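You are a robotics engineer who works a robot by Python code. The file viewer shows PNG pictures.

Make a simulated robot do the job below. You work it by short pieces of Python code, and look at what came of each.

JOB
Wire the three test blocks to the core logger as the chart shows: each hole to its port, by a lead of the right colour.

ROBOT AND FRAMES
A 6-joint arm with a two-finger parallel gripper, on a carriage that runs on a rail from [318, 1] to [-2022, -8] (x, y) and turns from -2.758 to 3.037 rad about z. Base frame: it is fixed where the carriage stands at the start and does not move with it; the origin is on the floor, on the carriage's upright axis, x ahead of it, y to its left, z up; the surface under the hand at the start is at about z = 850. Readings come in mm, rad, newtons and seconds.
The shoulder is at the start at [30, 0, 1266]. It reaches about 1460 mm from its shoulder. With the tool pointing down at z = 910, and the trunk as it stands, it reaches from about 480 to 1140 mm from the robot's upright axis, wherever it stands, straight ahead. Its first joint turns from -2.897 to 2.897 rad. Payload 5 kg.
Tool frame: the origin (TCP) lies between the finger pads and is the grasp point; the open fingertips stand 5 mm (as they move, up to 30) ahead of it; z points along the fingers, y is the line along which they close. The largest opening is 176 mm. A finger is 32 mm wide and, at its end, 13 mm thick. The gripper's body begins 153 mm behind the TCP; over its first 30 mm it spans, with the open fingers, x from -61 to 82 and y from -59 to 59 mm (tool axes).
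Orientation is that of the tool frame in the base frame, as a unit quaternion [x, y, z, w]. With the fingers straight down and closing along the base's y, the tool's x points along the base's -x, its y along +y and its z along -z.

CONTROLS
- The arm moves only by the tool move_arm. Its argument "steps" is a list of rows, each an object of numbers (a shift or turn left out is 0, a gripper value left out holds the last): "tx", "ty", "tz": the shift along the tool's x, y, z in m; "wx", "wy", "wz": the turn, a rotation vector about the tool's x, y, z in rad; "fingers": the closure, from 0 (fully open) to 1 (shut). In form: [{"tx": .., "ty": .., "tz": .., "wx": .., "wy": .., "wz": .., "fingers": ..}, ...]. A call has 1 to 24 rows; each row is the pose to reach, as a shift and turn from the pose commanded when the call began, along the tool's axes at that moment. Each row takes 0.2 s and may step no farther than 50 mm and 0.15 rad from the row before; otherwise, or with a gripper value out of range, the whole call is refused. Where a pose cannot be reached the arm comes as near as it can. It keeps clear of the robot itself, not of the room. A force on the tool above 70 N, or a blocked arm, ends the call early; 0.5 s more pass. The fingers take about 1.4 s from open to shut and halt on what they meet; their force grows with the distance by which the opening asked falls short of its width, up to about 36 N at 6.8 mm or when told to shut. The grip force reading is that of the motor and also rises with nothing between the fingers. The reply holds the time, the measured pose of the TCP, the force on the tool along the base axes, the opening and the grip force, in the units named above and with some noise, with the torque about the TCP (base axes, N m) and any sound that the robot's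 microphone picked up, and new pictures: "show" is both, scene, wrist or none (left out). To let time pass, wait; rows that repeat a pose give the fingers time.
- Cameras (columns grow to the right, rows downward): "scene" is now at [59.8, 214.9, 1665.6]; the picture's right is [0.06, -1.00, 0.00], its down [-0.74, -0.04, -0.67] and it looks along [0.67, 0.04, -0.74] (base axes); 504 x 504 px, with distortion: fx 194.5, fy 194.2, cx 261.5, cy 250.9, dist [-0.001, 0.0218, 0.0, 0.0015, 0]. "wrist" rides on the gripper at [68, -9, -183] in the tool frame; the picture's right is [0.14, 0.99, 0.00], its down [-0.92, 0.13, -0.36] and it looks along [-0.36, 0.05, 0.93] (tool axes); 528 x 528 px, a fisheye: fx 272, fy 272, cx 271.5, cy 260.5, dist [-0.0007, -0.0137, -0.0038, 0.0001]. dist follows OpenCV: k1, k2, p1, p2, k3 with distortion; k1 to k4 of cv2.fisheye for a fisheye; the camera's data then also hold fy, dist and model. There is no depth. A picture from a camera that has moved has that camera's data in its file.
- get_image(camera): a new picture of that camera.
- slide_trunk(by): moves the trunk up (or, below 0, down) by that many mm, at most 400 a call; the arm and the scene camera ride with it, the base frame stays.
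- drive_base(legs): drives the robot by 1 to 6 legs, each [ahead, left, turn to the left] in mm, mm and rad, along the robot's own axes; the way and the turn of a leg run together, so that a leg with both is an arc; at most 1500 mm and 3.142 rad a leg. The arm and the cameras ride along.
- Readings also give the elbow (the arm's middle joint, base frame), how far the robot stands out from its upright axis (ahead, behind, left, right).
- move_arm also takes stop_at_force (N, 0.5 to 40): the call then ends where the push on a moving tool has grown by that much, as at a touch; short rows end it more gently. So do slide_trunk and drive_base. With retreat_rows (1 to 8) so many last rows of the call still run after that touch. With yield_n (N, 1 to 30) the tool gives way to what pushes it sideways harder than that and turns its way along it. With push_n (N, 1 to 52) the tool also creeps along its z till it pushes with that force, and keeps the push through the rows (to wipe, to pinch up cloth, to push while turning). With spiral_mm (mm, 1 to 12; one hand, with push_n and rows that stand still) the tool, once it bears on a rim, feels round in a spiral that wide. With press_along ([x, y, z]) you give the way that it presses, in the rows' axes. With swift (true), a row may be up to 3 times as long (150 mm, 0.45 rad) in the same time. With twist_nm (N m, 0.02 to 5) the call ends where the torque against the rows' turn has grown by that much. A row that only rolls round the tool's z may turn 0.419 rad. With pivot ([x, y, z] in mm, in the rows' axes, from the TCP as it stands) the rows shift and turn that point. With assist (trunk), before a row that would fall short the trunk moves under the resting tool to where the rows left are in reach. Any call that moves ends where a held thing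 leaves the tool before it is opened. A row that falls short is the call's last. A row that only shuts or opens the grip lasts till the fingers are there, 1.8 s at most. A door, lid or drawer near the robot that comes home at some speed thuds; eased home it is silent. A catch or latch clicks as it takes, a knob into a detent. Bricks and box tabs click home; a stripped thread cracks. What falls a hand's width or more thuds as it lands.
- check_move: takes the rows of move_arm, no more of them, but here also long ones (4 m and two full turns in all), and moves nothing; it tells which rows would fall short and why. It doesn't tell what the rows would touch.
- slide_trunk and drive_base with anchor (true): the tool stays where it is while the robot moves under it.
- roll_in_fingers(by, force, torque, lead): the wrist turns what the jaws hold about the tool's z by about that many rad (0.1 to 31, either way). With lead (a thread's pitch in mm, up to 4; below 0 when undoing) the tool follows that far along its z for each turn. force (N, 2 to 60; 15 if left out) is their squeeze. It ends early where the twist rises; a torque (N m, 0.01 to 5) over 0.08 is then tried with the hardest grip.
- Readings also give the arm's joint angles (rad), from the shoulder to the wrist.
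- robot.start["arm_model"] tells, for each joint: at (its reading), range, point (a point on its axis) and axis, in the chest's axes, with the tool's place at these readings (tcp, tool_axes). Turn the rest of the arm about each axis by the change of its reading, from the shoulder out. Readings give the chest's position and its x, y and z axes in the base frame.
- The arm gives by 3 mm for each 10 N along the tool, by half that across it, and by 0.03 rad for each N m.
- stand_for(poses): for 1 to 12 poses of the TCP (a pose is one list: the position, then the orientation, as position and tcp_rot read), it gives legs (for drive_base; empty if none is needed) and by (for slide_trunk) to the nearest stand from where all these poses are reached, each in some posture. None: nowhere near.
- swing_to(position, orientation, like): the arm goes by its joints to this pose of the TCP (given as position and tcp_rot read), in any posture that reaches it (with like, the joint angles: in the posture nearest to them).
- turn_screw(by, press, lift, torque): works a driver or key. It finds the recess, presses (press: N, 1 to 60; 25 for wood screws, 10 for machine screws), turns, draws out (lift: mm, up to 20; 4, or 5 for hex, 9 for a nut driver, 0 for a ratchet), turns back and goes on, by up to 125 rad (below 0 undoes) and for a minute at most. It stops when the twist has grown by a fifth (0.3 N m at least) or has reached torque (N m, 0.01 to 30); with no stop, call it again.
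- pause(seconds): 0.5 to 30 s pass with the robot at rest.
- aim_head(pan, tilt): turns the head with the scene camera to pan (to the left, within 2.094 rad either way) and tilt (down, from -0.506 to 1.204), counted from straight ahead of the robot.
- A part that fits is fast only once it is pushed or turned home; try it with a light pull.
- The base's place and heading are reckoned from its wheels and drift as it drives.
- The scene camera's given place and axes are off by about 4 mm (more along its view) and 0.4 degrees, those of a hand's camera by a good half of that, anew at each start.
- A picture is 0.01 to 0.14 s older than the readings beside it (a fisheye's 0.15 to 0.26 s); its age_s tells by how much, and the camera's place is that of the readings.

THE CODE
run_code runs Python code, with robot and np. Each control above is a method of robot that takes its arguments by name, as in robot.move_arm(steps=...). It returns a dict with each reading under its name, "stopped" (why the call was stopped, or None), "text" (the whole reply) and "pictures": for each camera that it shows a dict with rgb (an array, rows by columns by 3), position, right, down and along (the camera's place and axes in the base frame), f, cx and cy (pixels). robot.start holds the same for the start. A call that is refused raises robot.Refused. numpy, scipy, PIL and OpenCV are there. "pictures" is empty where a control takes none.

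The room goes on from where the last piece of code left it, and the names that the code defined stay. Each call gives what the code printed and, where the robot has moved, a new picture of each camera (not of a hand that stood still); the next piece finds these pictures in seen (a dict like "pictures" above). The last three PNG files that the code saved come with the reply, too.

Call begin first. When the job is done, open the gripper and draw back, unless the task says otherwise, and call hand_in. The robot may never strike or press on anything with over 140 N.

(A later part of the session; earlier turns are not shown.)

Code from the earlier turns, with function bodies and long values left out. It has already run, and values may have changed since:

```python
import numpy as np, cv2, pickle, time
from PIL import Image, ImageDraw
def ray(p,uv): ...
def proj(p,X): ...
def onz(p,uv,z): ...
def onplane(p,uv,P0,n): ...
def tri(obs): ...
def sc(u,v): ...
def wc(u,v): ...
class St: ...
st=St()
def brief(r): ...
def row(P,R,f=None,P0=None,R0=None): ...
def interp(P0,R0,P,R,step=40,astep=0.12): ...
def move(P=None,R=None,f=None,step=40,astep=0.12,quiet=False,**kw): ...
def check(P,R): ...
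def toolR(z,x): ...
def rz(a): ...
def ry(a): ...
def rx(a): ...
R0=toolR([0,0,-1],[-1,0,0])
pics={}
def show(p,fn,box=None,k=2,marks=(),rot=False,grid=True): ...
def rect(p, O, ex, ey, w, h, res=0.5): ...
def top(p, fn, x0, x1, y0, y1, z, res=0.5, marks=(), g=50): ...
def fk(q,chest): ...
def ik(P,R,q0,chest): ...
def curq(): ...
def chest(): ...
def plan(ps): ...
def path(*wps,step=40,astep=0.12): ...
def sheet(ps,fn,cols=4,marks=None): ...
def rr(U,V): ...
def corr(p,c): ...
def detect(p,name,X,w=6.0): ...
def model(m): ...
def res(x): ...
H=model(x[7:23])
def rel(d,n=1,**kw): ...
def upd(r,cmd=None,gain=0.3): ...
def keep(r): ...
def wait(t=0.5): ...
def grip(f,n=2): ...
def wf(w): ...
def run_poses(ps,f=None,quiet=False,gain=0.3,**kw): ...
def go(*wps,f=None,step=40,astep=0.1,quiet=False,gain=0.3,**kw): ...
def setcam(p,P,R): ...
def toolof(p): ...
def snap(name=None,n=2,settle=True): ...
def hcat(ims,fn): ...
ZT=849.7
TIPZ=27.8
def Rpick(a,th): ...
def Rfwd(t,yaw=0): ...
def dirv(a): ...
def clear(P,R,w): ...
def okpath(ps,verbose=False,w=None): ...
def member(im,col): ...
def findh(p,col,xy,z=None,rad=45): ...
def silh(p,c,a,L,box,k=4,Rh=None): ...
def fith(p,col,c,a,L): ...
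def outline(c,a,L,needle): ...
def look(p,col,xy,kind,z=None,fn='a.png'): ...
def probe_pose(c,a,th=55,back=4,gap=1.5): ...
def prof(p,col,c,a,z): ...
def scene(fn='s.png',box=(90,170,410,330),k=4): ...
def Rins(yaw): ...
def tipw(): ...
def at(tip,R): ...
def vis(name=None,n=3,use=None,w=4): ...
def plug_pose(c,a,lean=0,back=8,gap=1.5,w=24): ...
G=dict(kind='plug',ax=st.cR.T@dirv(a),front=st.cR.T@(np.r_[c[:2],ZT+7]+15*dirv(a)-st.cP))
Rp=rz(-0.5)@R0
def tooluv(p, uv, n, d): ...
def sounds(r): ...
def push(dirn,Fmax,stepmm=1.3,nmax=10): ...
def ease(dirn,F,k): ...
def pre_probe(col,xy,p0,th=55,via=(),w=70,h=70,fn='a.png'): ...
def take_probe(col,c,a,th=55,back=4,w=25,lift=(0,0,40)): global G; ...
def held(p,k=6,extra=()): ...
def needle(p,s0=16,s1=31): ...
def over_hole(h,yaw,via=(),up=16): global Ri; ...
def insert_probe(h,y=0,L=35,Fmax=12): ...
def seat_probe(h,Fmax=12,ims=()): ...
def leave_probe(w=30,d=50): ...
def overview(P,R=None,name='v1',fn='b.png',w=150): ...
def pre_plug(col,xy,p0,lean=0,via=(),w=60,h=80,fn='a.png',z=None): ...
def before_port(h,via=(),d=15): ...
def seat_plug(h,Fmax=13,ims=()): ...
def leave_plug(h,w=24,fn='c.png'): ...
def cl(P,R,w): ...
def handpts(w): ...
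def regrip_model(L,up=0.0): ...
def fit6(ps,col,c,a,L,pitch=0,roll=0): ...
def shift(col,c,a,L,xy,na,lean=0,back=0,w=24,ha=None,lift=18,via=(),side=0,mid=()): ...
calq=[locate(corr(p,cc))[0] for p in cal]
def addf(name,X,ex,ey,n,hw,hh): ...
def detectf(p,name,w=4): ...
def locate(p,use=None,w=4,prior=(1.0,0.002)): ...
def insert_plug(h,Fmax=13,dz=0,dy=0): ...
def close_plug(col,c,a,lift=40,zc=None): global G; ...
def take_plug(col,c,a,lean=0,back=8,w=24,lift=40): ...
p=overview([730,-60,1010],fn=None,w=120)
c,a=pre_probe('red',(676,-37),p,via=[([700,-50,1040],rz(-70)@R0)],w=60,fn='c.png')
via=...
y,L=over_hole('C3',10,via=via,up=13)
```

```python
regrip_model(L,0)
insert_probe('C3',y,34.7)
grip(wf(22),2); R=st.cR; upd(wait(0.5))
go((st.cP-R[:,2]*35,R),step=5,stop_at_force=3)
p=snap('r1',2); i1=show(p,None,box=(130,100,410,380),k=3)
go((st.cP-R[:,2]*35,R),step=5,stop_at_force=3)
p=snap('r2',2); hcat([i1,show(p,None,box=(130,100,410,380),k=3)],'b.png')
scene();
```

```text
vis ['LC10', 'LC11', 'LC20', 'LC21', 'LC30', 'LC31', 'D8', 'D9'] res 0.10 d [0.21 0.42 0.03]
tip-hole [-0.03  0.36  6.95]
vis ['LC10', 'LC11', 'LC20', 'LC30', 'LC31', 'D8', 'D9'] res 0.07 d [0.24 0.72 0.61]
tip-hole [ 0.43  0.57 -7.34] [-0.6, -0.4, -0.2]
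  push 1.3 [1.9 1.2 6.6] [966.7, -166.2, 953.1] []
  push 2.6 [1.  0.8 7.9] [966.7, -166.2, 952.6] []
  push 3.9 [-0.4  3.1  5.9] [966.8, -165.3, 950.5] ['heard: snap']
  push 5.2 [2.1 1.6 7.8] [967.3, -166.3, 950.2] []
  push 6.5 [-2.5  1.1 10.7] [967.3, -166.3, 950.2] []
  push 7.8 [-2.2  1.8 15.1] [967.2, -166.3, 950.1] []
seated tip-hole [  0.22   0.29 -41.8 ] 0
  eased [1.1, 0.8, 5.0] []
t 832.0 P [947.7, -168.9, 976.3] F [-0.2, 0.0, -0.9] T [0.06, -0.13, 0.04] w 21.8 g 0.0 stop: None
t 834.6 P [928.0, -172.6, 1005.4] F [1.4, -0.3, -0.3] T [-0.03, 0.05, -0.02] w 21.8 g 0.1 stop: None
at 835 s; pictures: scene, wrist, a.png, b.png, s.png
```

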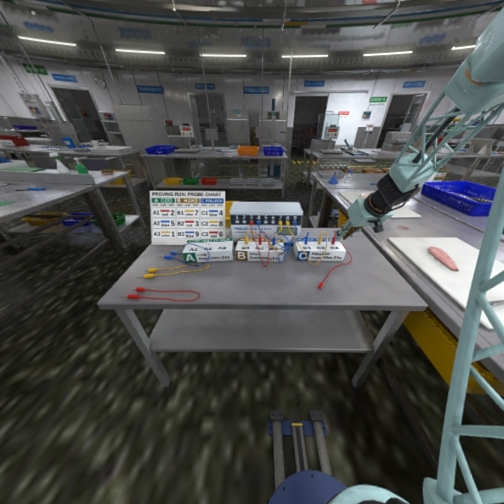

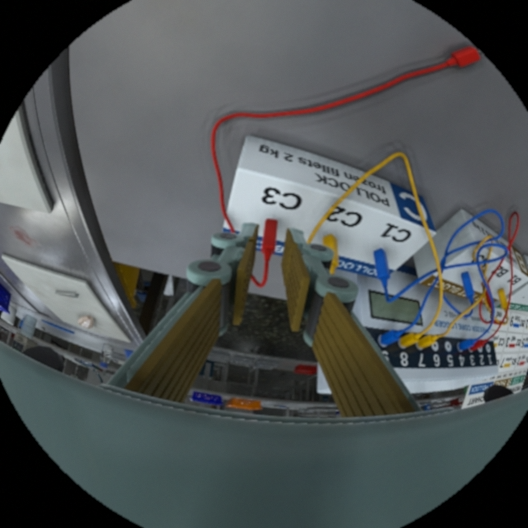

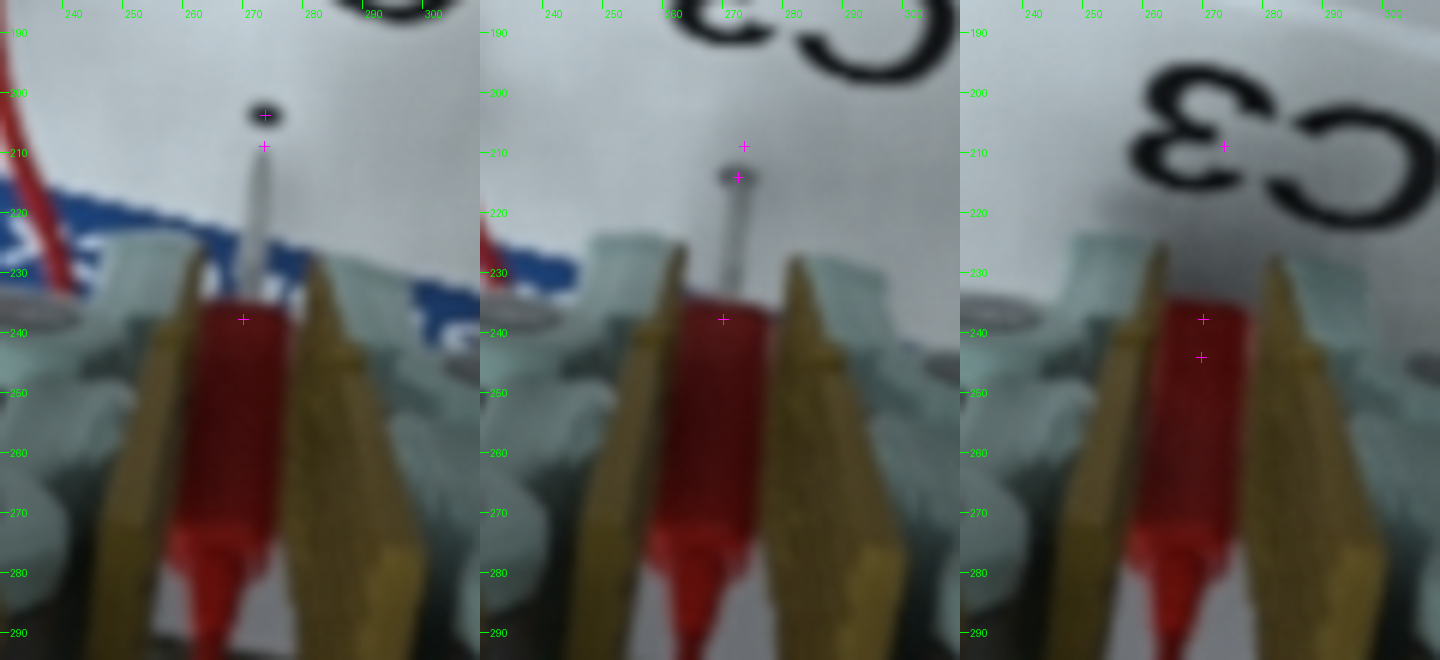

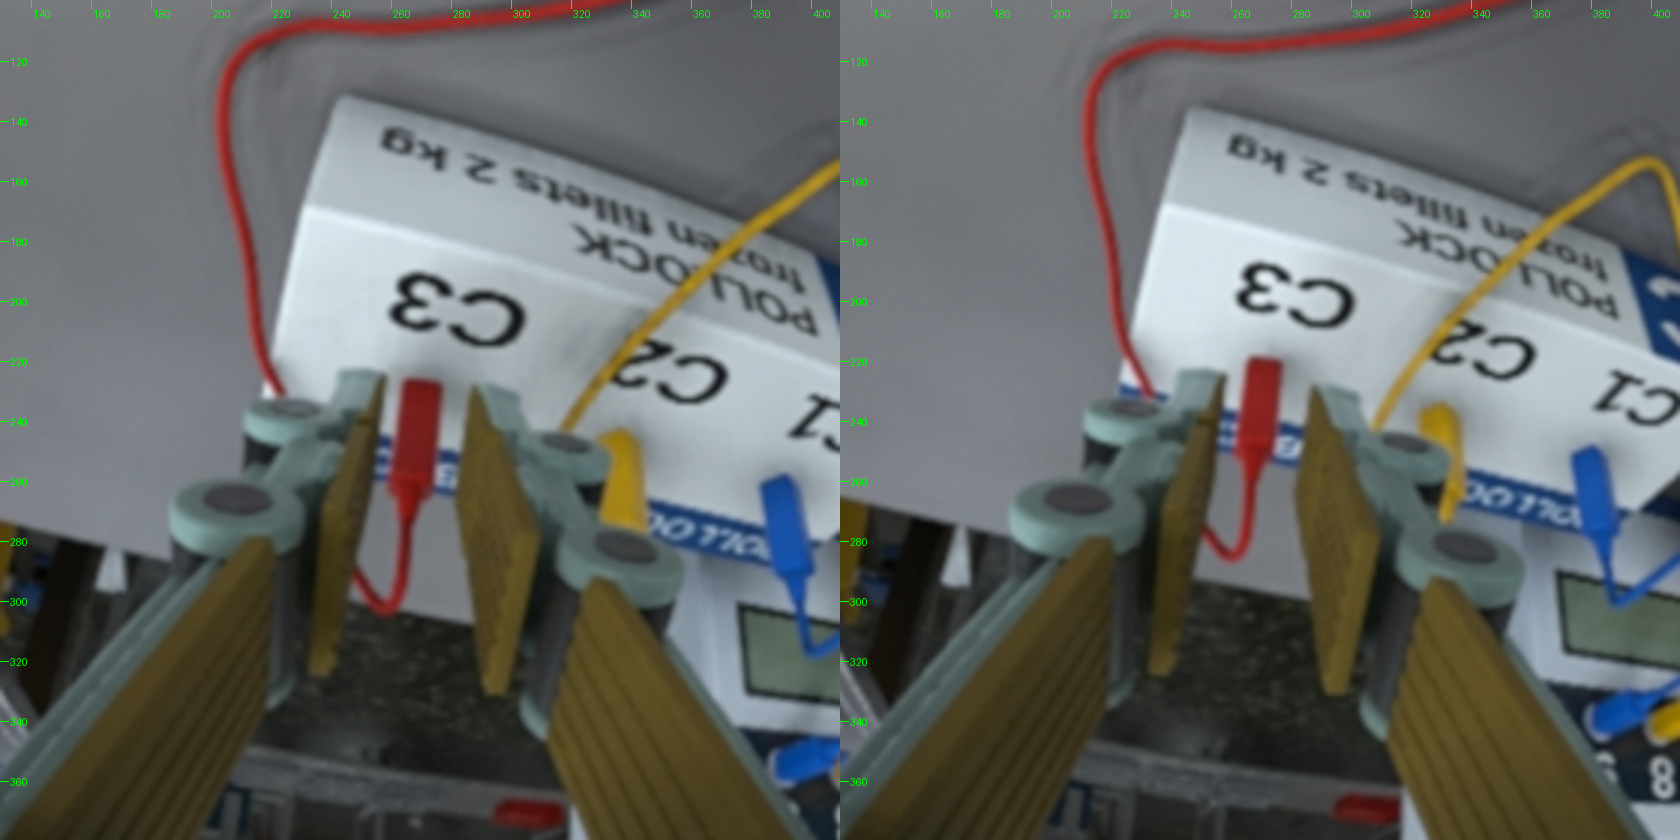

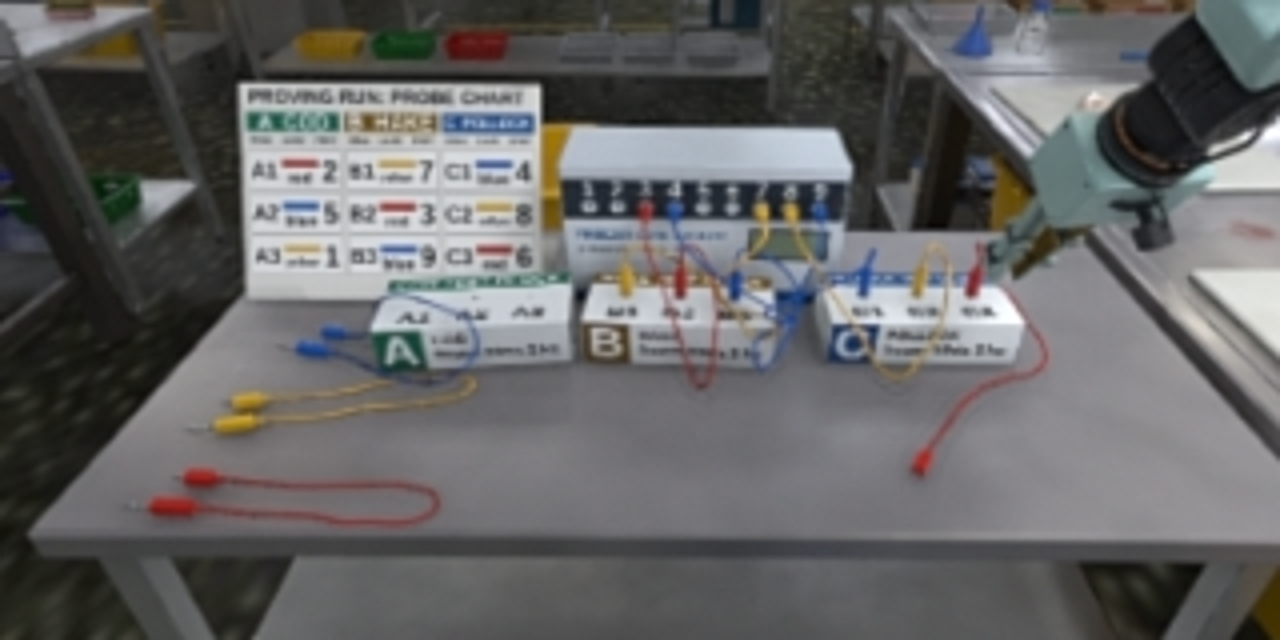

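```python
go((st.cP+[-30,0,40],None),quiet=True)
p=overview([780,-60,1060],fn=None,w=120)
m=member(p['rgb'],'red'); 
c,a=pre_plug('red',(738,-45),p,via=[([760,-50,1040],rz(80)@R0)],fn='c.png')
take_plug('red',c,a)
go(at([820,-20,960],rz(120)@R0),at([890,60,1030],rz(80)@R0),step=20)
go(at([970,140,1040],rz(30)@R0),at([1054,147.5,1030],Rp),step=8,astep=0.05,stop_at_force=4)
go(at(H['p6']+[-15,0,0],Rp),step=5,stop_at_force=4)
before_port('p6')
scene();
```

```text
handle [743.97 -48.82 856.7 ] 148.1 len 33.7 -> fit [743.24 -48.56 856.7 ] 148.5 err 0.113
clear {'table': 1.9}
t 846.9 P [749.0, -51.1, 958.4] F [0.0, -0.4, 0.3] T [-0.03, -0.06, 0.01] w 59.7 g 0.0 stop: None
handle [743.8  -48.59 856.7 ] 148.8 len 34.1 -> fit [744.36 -48.69 856.7 ] 148.6 err 0.136
vis rejected
vis [] res 0.00 d [ 0.  0. -0.]
refit [743.96 -48.08 856.7 ] 148.82991820402714 0.16808016475531337
STOP/SHORT err 1.7 0.005
t 853.4 P [749.2, -52.6, 878.9] F [-0.6, 0.2, -0.4] T [0.01, -0.02, 0.02] w 23.7 g 0.2 stop: stopped in row 7: the force on the tool changed by as much as was asked; the commanded pose now lies on the row's line, as far along as the tool got
t 853.9 P [750.0, -53.1, 879.0] F [-0.8, 0.8, 1.4] T [0.02, 0.01, 0.0] w 23.7 g 0.2 stop: None
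vis rejected
vis [] res 0.00 d [ 0.  0. -0.]
z 879.0
t 855.5 P [750.0, -53.1, 878.8] F [0.0, 0.7, -1.0] T [0.02, 0.0, -0.01] w 14.2 g 35.9 stop: None
[-22.71   0.15  22.3 ]
t 857.2 P [748.8, -51.7, 920.5] F [0.0, -0.3, 1.0] T [0.01, -0.01, 0.0] w 14.2 g 35.7 stop: None
t 860.7 P [885.2, 22.3, 1052.3] F [-0.1, -0.3, 0.1] T [0.01, 0.03, 0.01] w 14.2 g 35.7 stop: None
t 869.6 P [1015.6, 146.0, 1052.6] F [0.6, 0.3, -1.1] T [0.0, 0.0, -0.01] w 14.2 g 35.9 stop: None
t 871.5 P [1019.3, 147.5, 1022.4] F [0.0, -0.3, 0.5] T [0.02, 0.05, 0.02] w 14.2 g 35.2 stop: None
t 872.0 P [1019.0, 147.3, 1022.2] F [0.2, -0.7, 0.1] T [0.0, 0.01, 0.01] w 14.2 g 36.0 stop: None
vis ['A3', 'p1', 'p2', 'LA30', 'LA31', 'LB10', 'LB11', 'LB20', 'LB21', 'LC20', 'D1', 'D2', 'D3', 'D6', 'D9'] res 0.08 d [ 0.69 -0.7  -0.04]
tip-port [-14.11  -0.85  -0.14]
at 873 s; pictures: scene, wrist, b.png, a.png, s.png
```

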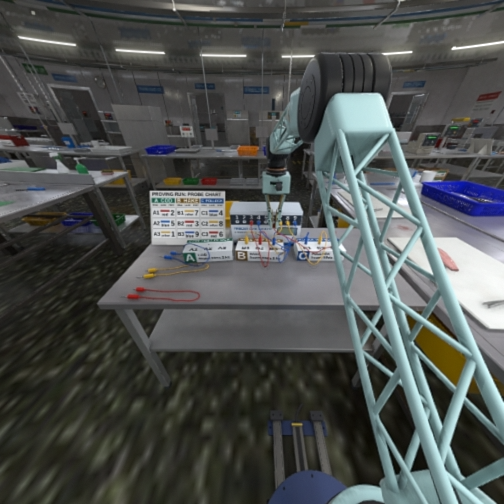

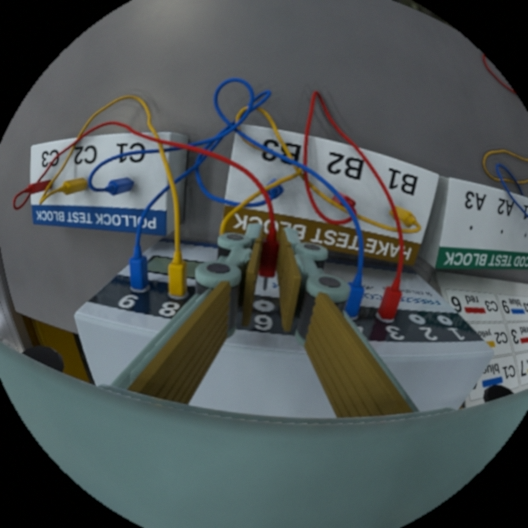

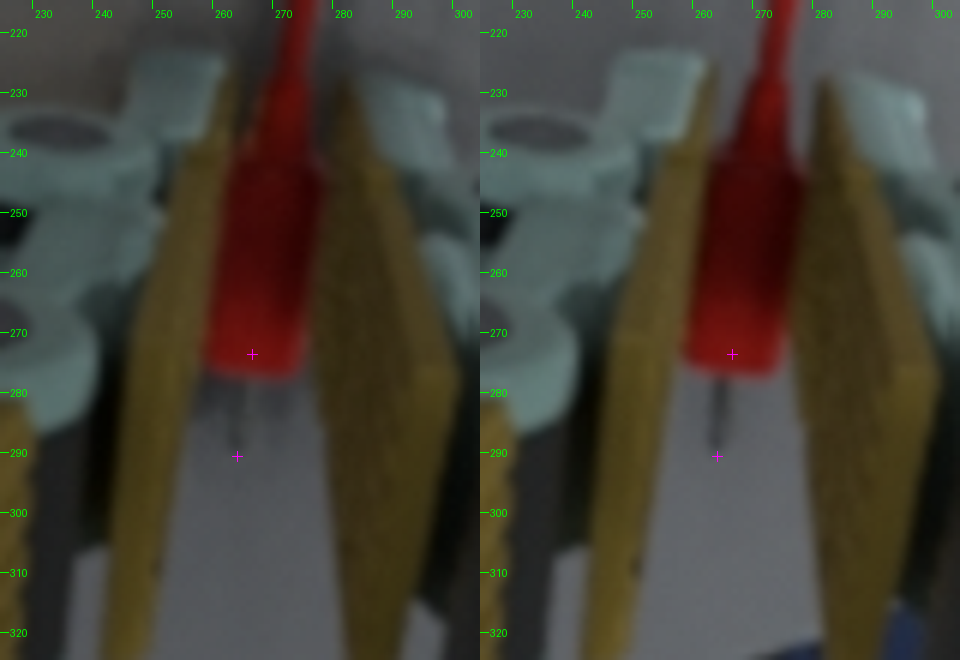

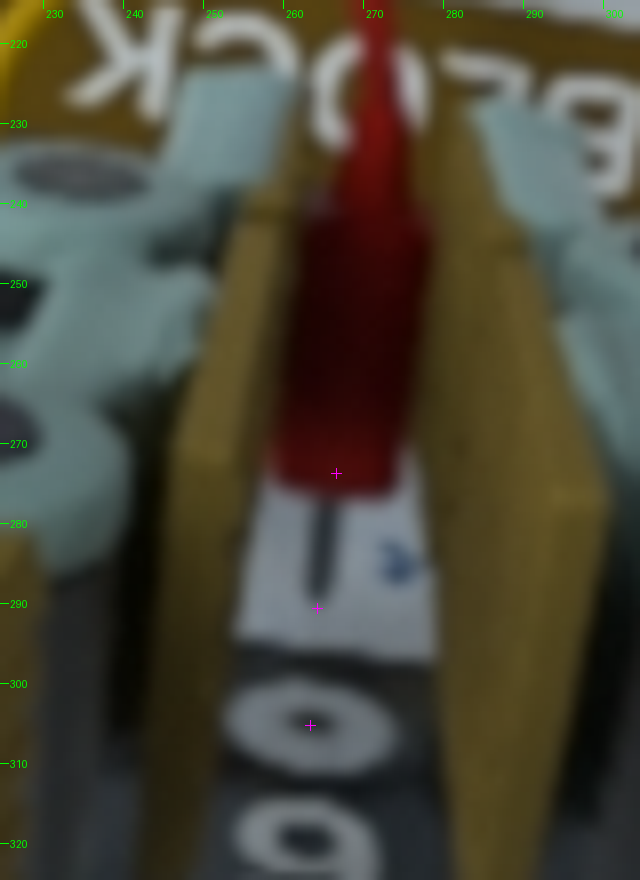

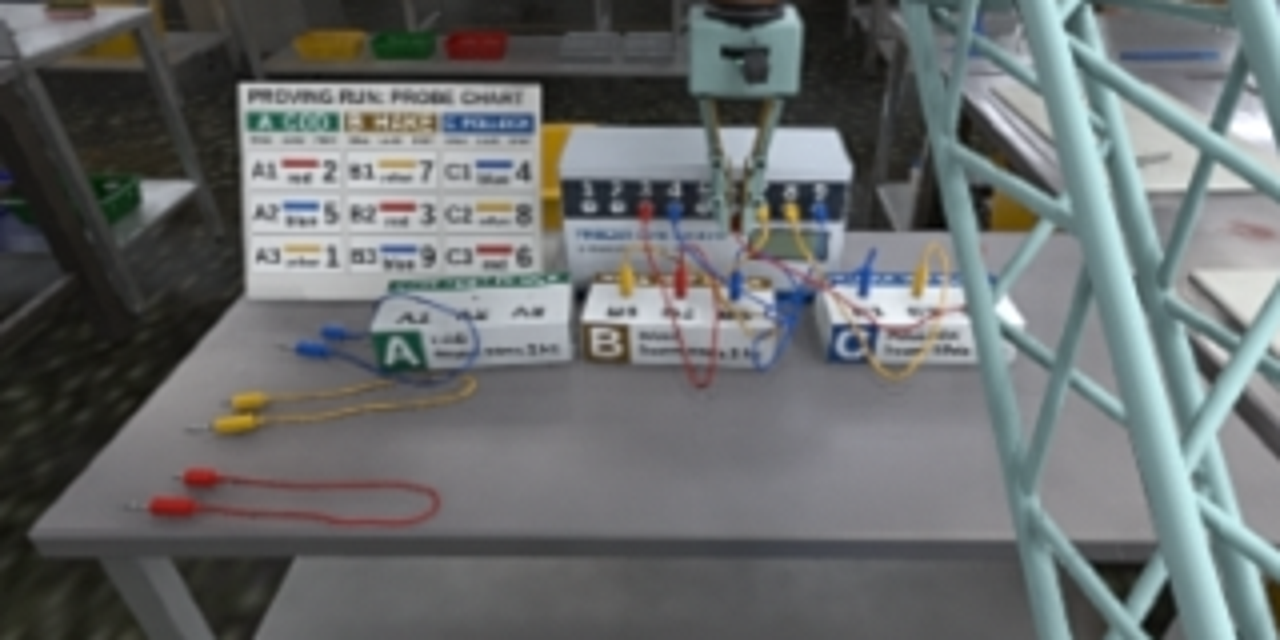

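```python
lib8b=open('lib8.py').read()
import re
src=lib8b[lib8b.index('def seat_probe'):lib8b.index('def leave_probe')]+lib8b[lib8b.index('def seat_plug'):lib8b.index('def leave_plug')]
src=src.replace("p=snap('h4'); q,ob,e=locate(p);","p=setcam(snap('h4'),st.P,st.cR); q,ob,e=locate(p);").replace("p=snap('h4'); q,ob,e=locate(p,w=7);","p=setcam(snap('h4'),st.P,st.cR); q,ob,e=locate(p);")
exec(src)
insert_plug('p6')
leave_plug('p6',w=22)
go(([900,300,1110],R0))
p=overview([860,600,1040],w=176,fn=None); top(p,'b.png',630,1120,340,820,857,res=0.5);
```

```text
vis ['A3', 'p1', 'p2', 'LA30', 'LA31', 'LB10', 'LB20', 'LB21', 'LC20', 'D2', 'D3', 'D6', 'D8', 'D9'] res 0.09 d [0.21 0.04 0.89]
tip-port [-4.78  0.12  0.91]
vis ['A3', 'p1', 'p2', 'LA31', 'LB10', 'LB20', 'LB21', 'D3', 'D4', 'D8', 'D9'] res 0.11 d [-0.94  0.28  0.3 ]
tip-port [6.1  0.26 0.37] [-2.3 -0.7  3. ]
[]
  push 1.3 [-9.6 -0.5  3.4] [1043.0, 148.2, 1022.6] []
  push 2.6 [-7.2 -0.6  2.3] [1045.9, 147.1, 1022.7] ['heard: snap']
  push 3.9 [-8.2  0.1  3.6] [1046.8, 147.6, 1022.8] []
  push 5.2 [-11.5  -0.9   3.3] [1046.9, 147.6, 1022.9] []
  push 6.5 [-15.1  -0.8   4.4] [1046.9, 147.6, 1022.9] []
seated tip-port [14.31  0.35  0.76] 9 by reading [14.11  0.19  1.31]
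  eased [-8.5, -2.8, 4.6] []
vis ['A3', 'p2', 'LB10', 'LB11', 'LB20', 'LB21'] res 0.03 d [ 0.76 -0.35 -0.47]
t 892.7 P [901.7, 298.5, 1111.2] F [1.0, -0.9, 0.3] T [-0.06, 0.0, 0.04] w 21.7 g 0.0 stop: None
at 897 s; pictures: scene, wrist, a.png, c.png, b.png
```

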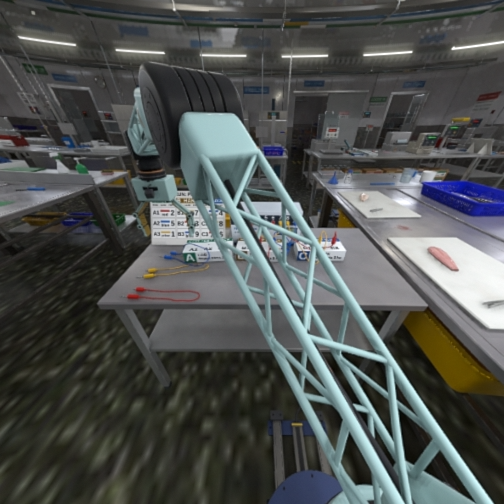

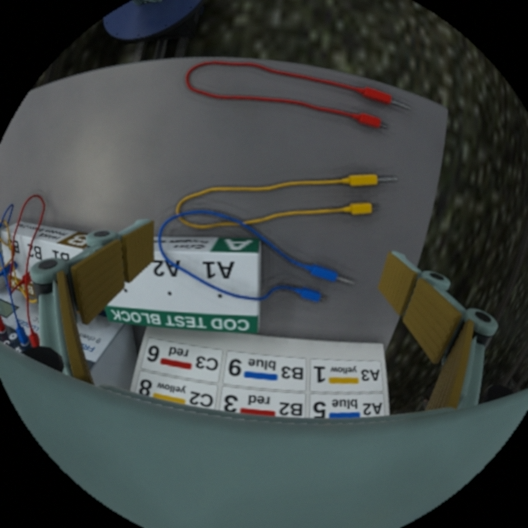

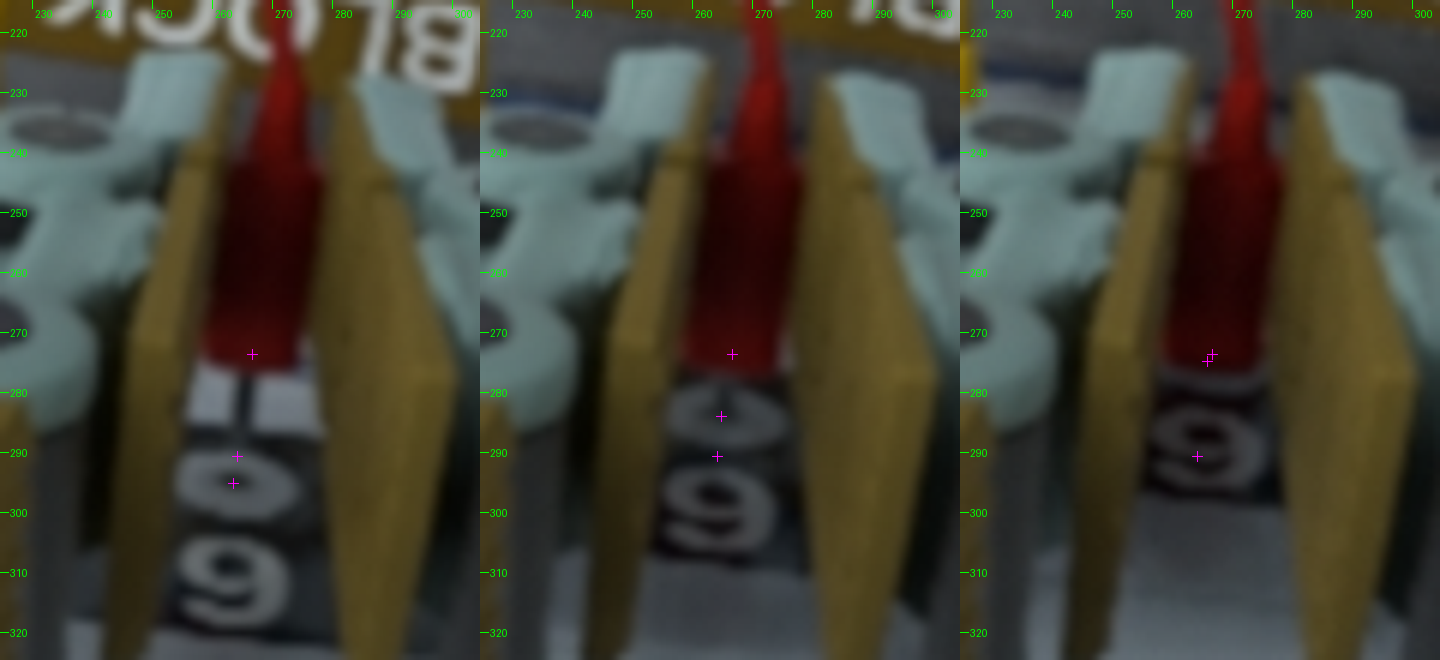

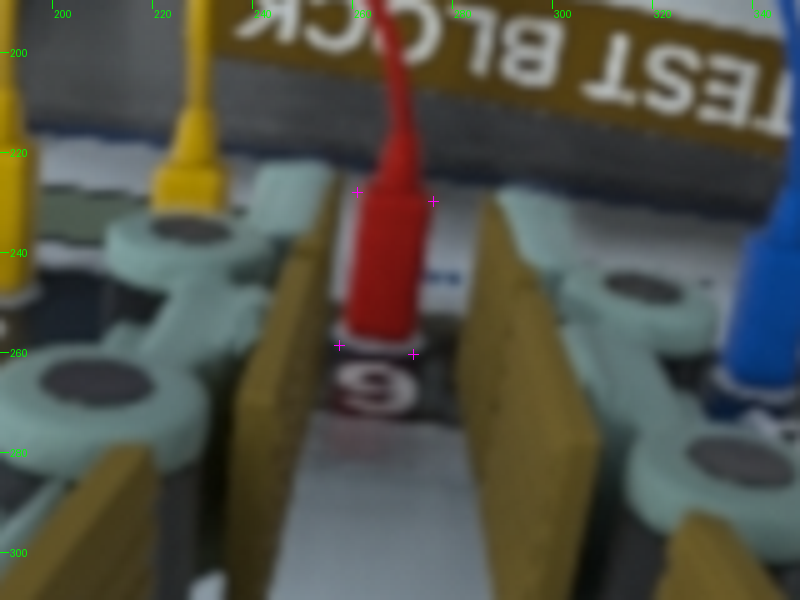

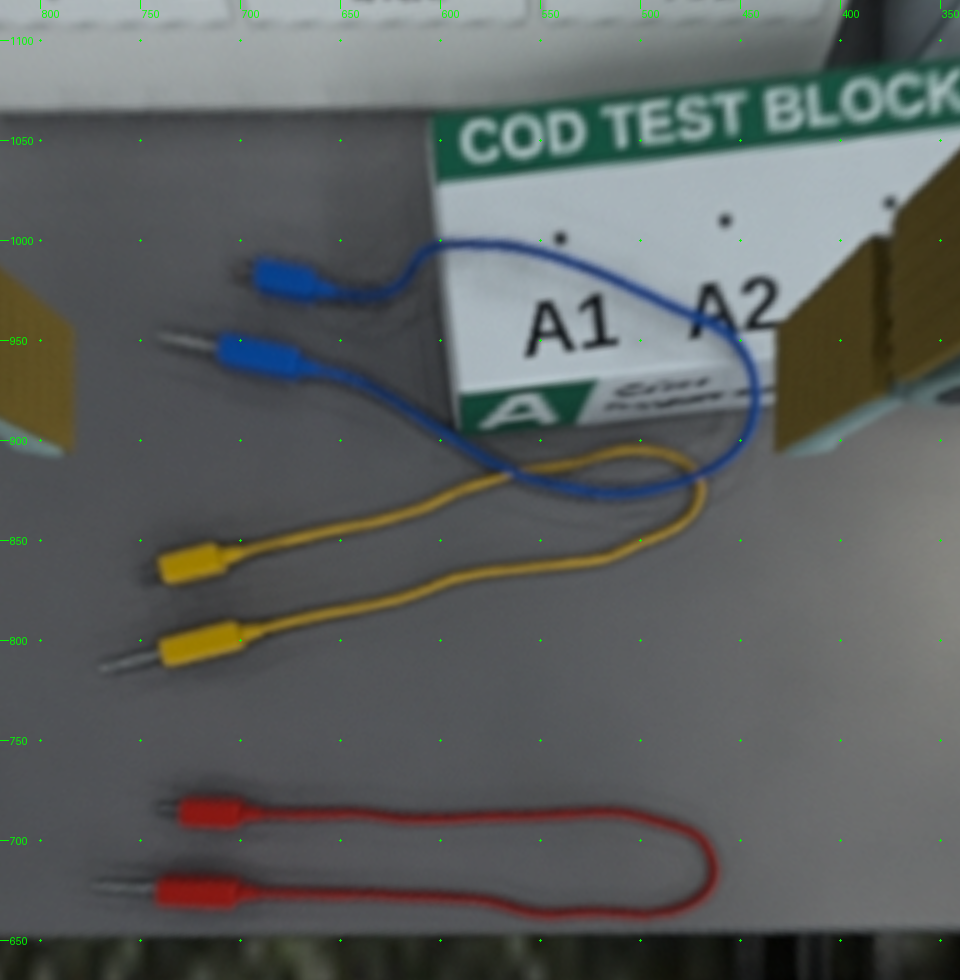

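```python
pA=p
c,a=look(p,'blue',(943,692),'probe',fn=None)
for th in(55,45,40):
    P,R=probe_pose(c,a,th); print(th,cl(P,R,25),ik(P,R,[-.5,.9,0,1.5,1.5,.6,.9],chest()))
c2,a2=look(p,'blue',(981,678),'plug',fn=None)
P,R=plug_pose(c2,a2); print(cl(P,R,24))
for dz in(0,100,200):
    for h in(0,80): print(dz,h,ik(P+[0,0,h],R,[-.6,1.2,0,.5,0,1.4,-.6],chest()+[0,0,dz]))
print(ik(np.array([945,480,985.]),Rfwd(48,-15),[-.6,.7,0,1.5,-1,.5,1.5],chest()))
c,a=pre_probe('blue',c[:2],p,th=42,via=[([880,620,1050],rz(-70)@R0)],w=60,h=80)
x=fit6([p,pics['g1']],'blue',c,a,40)
```

```text
handle [941.74 689.01 856.7 ] 76.9 len 48.5 -> fit [941.6  689.11 856.7 ] 77.7 err 0.120
55 {'A': -6.9, 'table': 1.8} (array([-0.47,  0.92,  0.  ,  1.51,  1.6 ,  0.68,  0.93]), np.float64(1.5702371250710515e-05))
45 {'A': 7.8, 'table': 1.8} (array([-0.51,  0.91,  0.  ,  1.41,  1.21,  0.6 ,  1.33]), np.float64(1.4728687559084334e-05))
40 {'A': 15.2, 'table': 1.9} (array([-0.53,  0.91,  0.  ,  1.35,  0.99,  0.6 ,  1.55]), np.float64(2.643187597824424e-06))
handle [979.61 675.69 856.7 ] 75.4 len 38.9 -> fit [979.49 676.13 856.7 ] 77.4 err 0.122
{'A': 37.9, 'table': 1.9}
0 0 (array([-0.65,  1.35,  0.  ,  0.16, -0.  ,  1.63, -0.71]), np.float64(0.00010337811866327647))
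0 80 (array([-0.65,  1.33,  0.  ,  0.03, -0.  ,  1.77, -0.71]), np.float64(0.0377966172629476))
100 0 (array([-0.65,  1.32,  0.  ,  0.45, -0.  ,  1.38, -0.71]), np.float64(2.2362953221606252e-05))
100 80 (array([-0.65,  1.3 ,  0.  ,  0.31, -0.  ,  1.53, -0.71]), np.float64(6.019946187884273e-05))
200 0 (array([-0.65,  1.4 ,  0.  ,  0.47, -0.  ,  1.27, -0.71]), np.float64(5.805410448770557e-06))
200 80 (array([-0.65,  1.33,  0.  ,  0.46, -0.  ,  1.35, -0.71]), np.float64(4.245154547660504e-05))
(array([-0.72,  0.7 ,  0.  ,  1.65, -1.28,  0.7 ,  1.98]), np.float64(1.490640005656308e-07))
handle [941.75 689.03 856.7 ] 76.8 len 48.3 -> fit [941.59 689.11 856.7 ] 77.7 err 0.120
clear {'A': 12.0, 'table': 1.9}
t 904.1 P [940.3, 677.7, 961.8] F [0.5, 0.6, 0.2] T [0.03, -0.02, 0.01] w 60.1 g 0.1 stop: None
handle [939.97 691.21 856.7 ] 78.4 len 46.2 -> fit [939.75 690.92 856.7 ] 78.3 err 0.137
fit6 [939.03 688.24 863.45  78.6   -5.16   0.45] err 0.141 (pitch + = nose down)
at 905 s; pictures: scene, wrist, a.png
```

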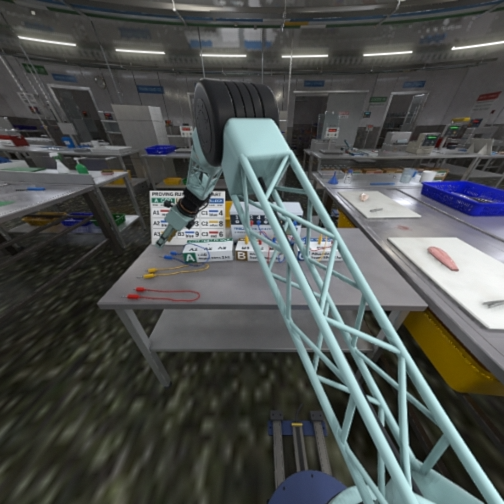

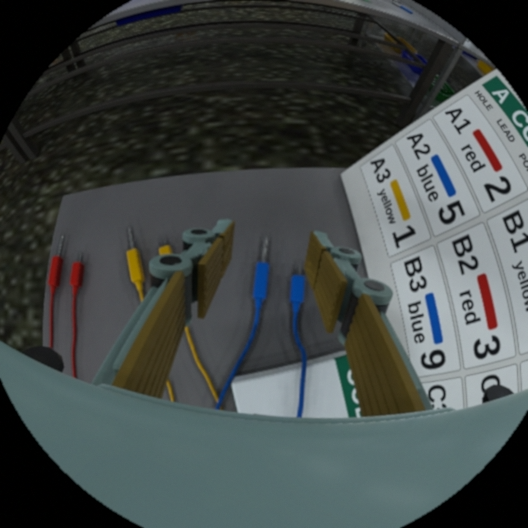

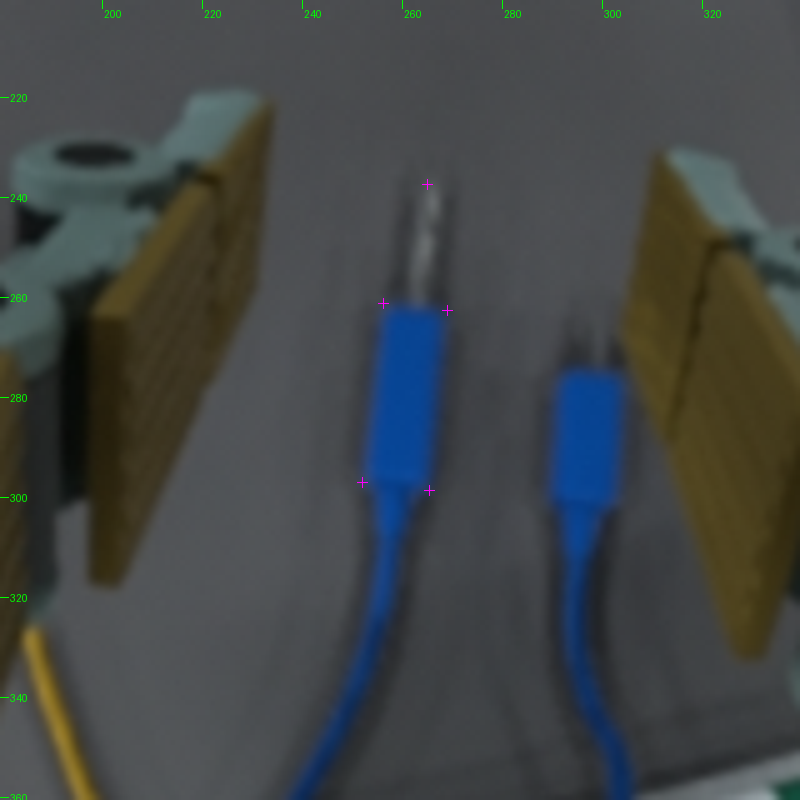

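```python
qa,ob,e=locate(pA); print([o[0] for o in ob],toolof(qa)[0]-toolof(pA)[0])
vs=[qa]+[locate(pics[k])[0] for k in('x2',)]+[calq[10],calq[11]]
x=fit6([qa,vs[1],calq[10]],'blue',c,a,40)
x2=fit6([qa,vs[1],calq[10]],'blue',c2,a2,30)
```

```text
['A2', 'LA10'] [-0.81  0.01  0.49]
fit6 [941.72 689.84 854.93  78.74  -3.49  -8.99] err 0.137 (pitch + = nose down)
fit6 [979.8  676.89 855.3   80.24  -5.22 -14.83] err 0.134 (pitch + = nose down)
at 905 s; pictures: none, as the robot has not moved
```

```python
take_probe('blue',c,a,th=42,back=8,w=24,lift=(0,0,70))
Image.open('a.png').save('b.png')
Ri=Rins(-25)
via=[at([890,660,975],Rpick(80,25)),at([880,560,975],rz(-70)@R0),at([900,490,965],Ri)]
okpath(path(*via,astep=0.08),True)
go(*via,step=20,astep=0.07)
q=vis('h0'); show(q,'a.png',rot=True)
scene();
```

```text
refit [939.39 691.61 856.7 ] 78.16467070451009 0.135219196096554
t 908.9 P [936.0, 675.5, 882.4] F [-0.7, -0.1, -0.2] T [0.04, -0.01, -0.02] w 24.0 g 0.0 stop: None
t 910.1 P [935.9, 675.5, 882.4] F [0.1, 0.4, -1.1] T [0.01, 0.0, 0.0] w 14.2 g 36.2 stop: None
{'kind': 'probe', 'col': 'blue', 'ax': array([0.74, 0.  , 0.67]), 'front': array([ 8.35,  0.  , 42.6 ]), 'tip': array([34.36,  0.  , 66.02])}
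t 912.5 P [936.0, 676.6, 954.2] F [1.4, 0.0, -0.8] T [0.02, -0.02, 0.01] w 14.2 g 35.4 stop: None
plan: err 0.0000 jump 0.15 min|q6| 0.68 end [-0.82  0.66  0.    1.6  -1.09  0.92  1.98] {}
t 920.4 P [875.7, 501.5, 1034.5] F [-0.1, 0.5, -1.2] T [-0.03, -0.13, 0.04] w 14.2 g 35.8 stop: None
vis ['A2', 'A3', 'LA10', 'LA30', 'LA31'] res 0.10 d [-0.21 -0.05 -0.56]
at 921 s; pictures: scene, wrist, b.png, a.png, s.png
```

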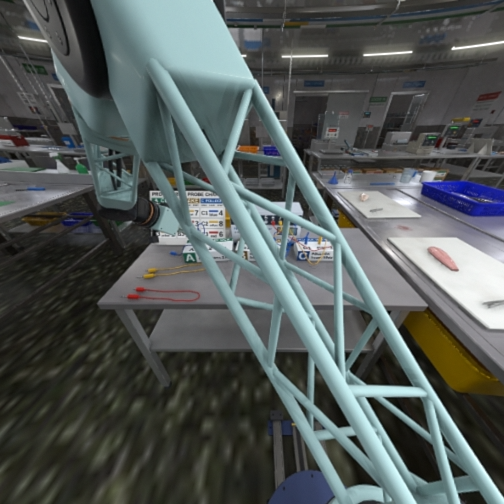

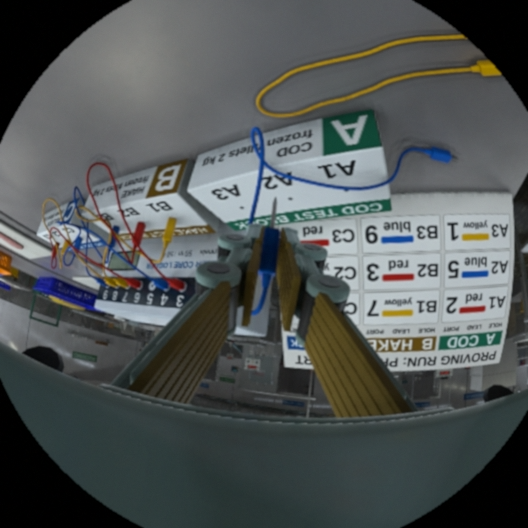

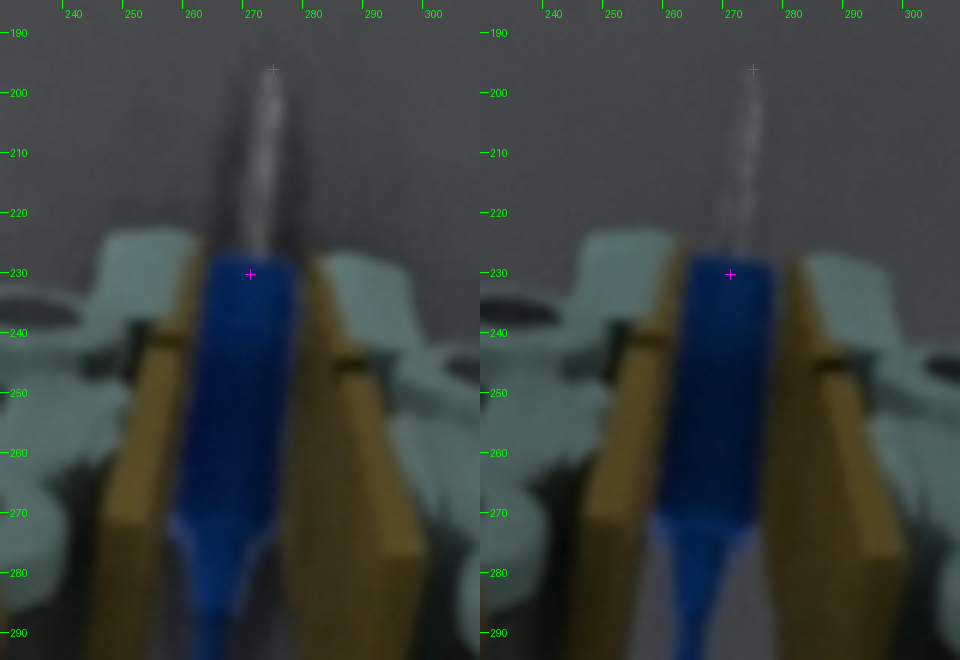

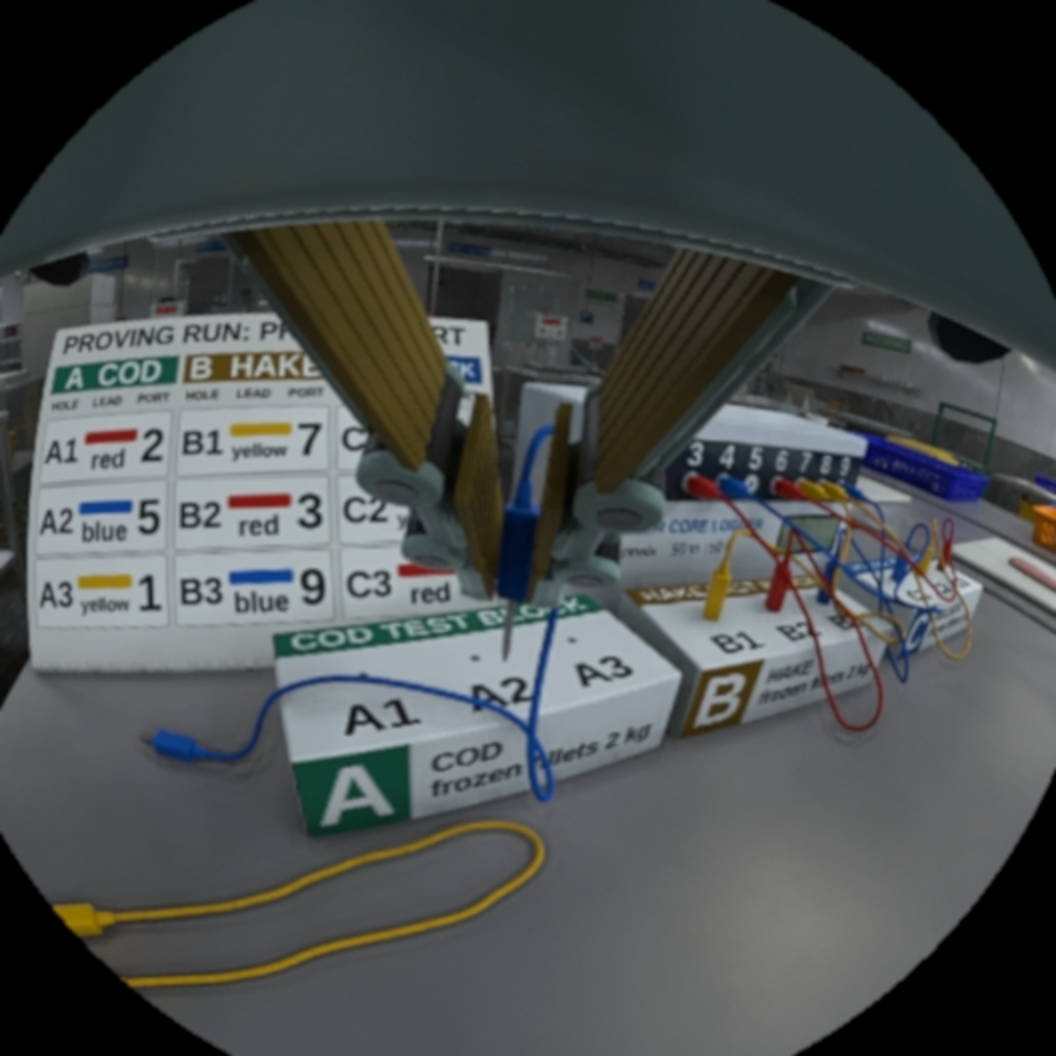

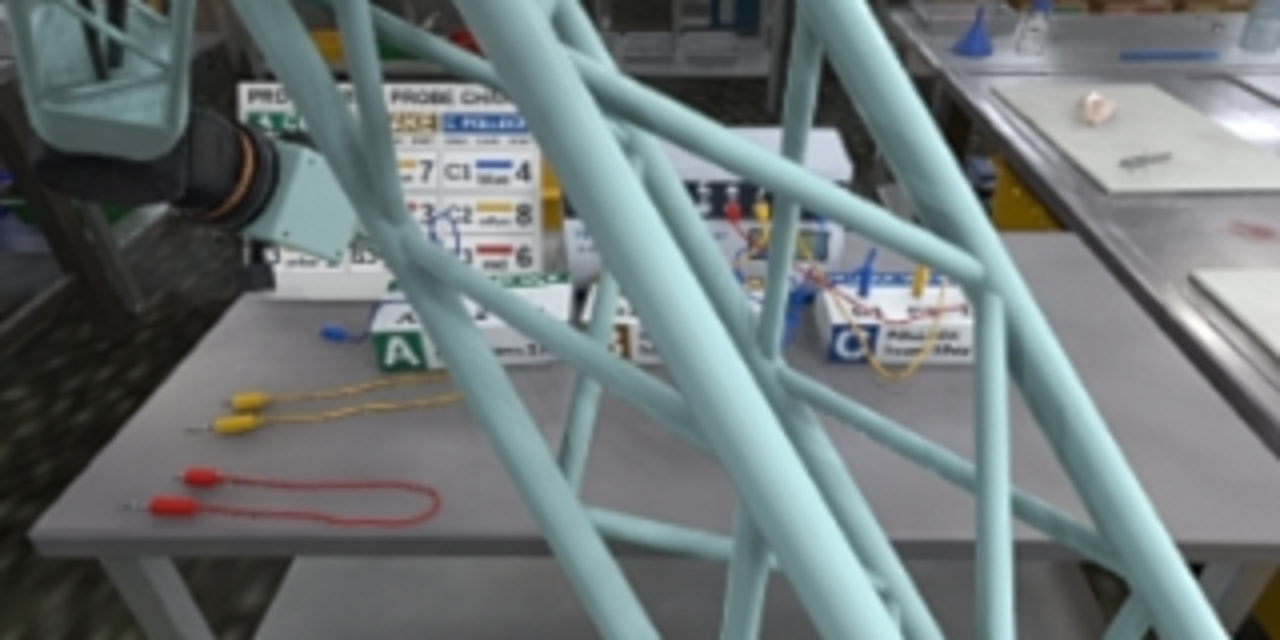

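```python
y,L=over_hole('A2',-25,via=[at(H['A2']+[0,0,40],Ri)],up=13)
show(pics['h1'],'b.png',rot=True);
```

```text
t 922.5 P [951.1, 488.8, 997.4] F [0.0, 0.1, 0.0] T [0.0, -0.01, 0.01] w 14.2 g 35.4 stop: None
vis ['A3', 'p2', 'LA10', 'LA21', 'LA30', 'LA31', 'LB10', 'LB11', 'D2'] res 0.10 d [ 0.63 -0.07  0.48]
needle y 0.16 len 28.0 [ 4.33  3.09  4.05  3.43  1.17 -3.28 -0.33  4.08  5.49  0.16] [ 5.  3. 10. 11.  7.  3.  9. 12.  7. 19.]
at 923 s; pictures: scene, wrist, a.png, b.png
```

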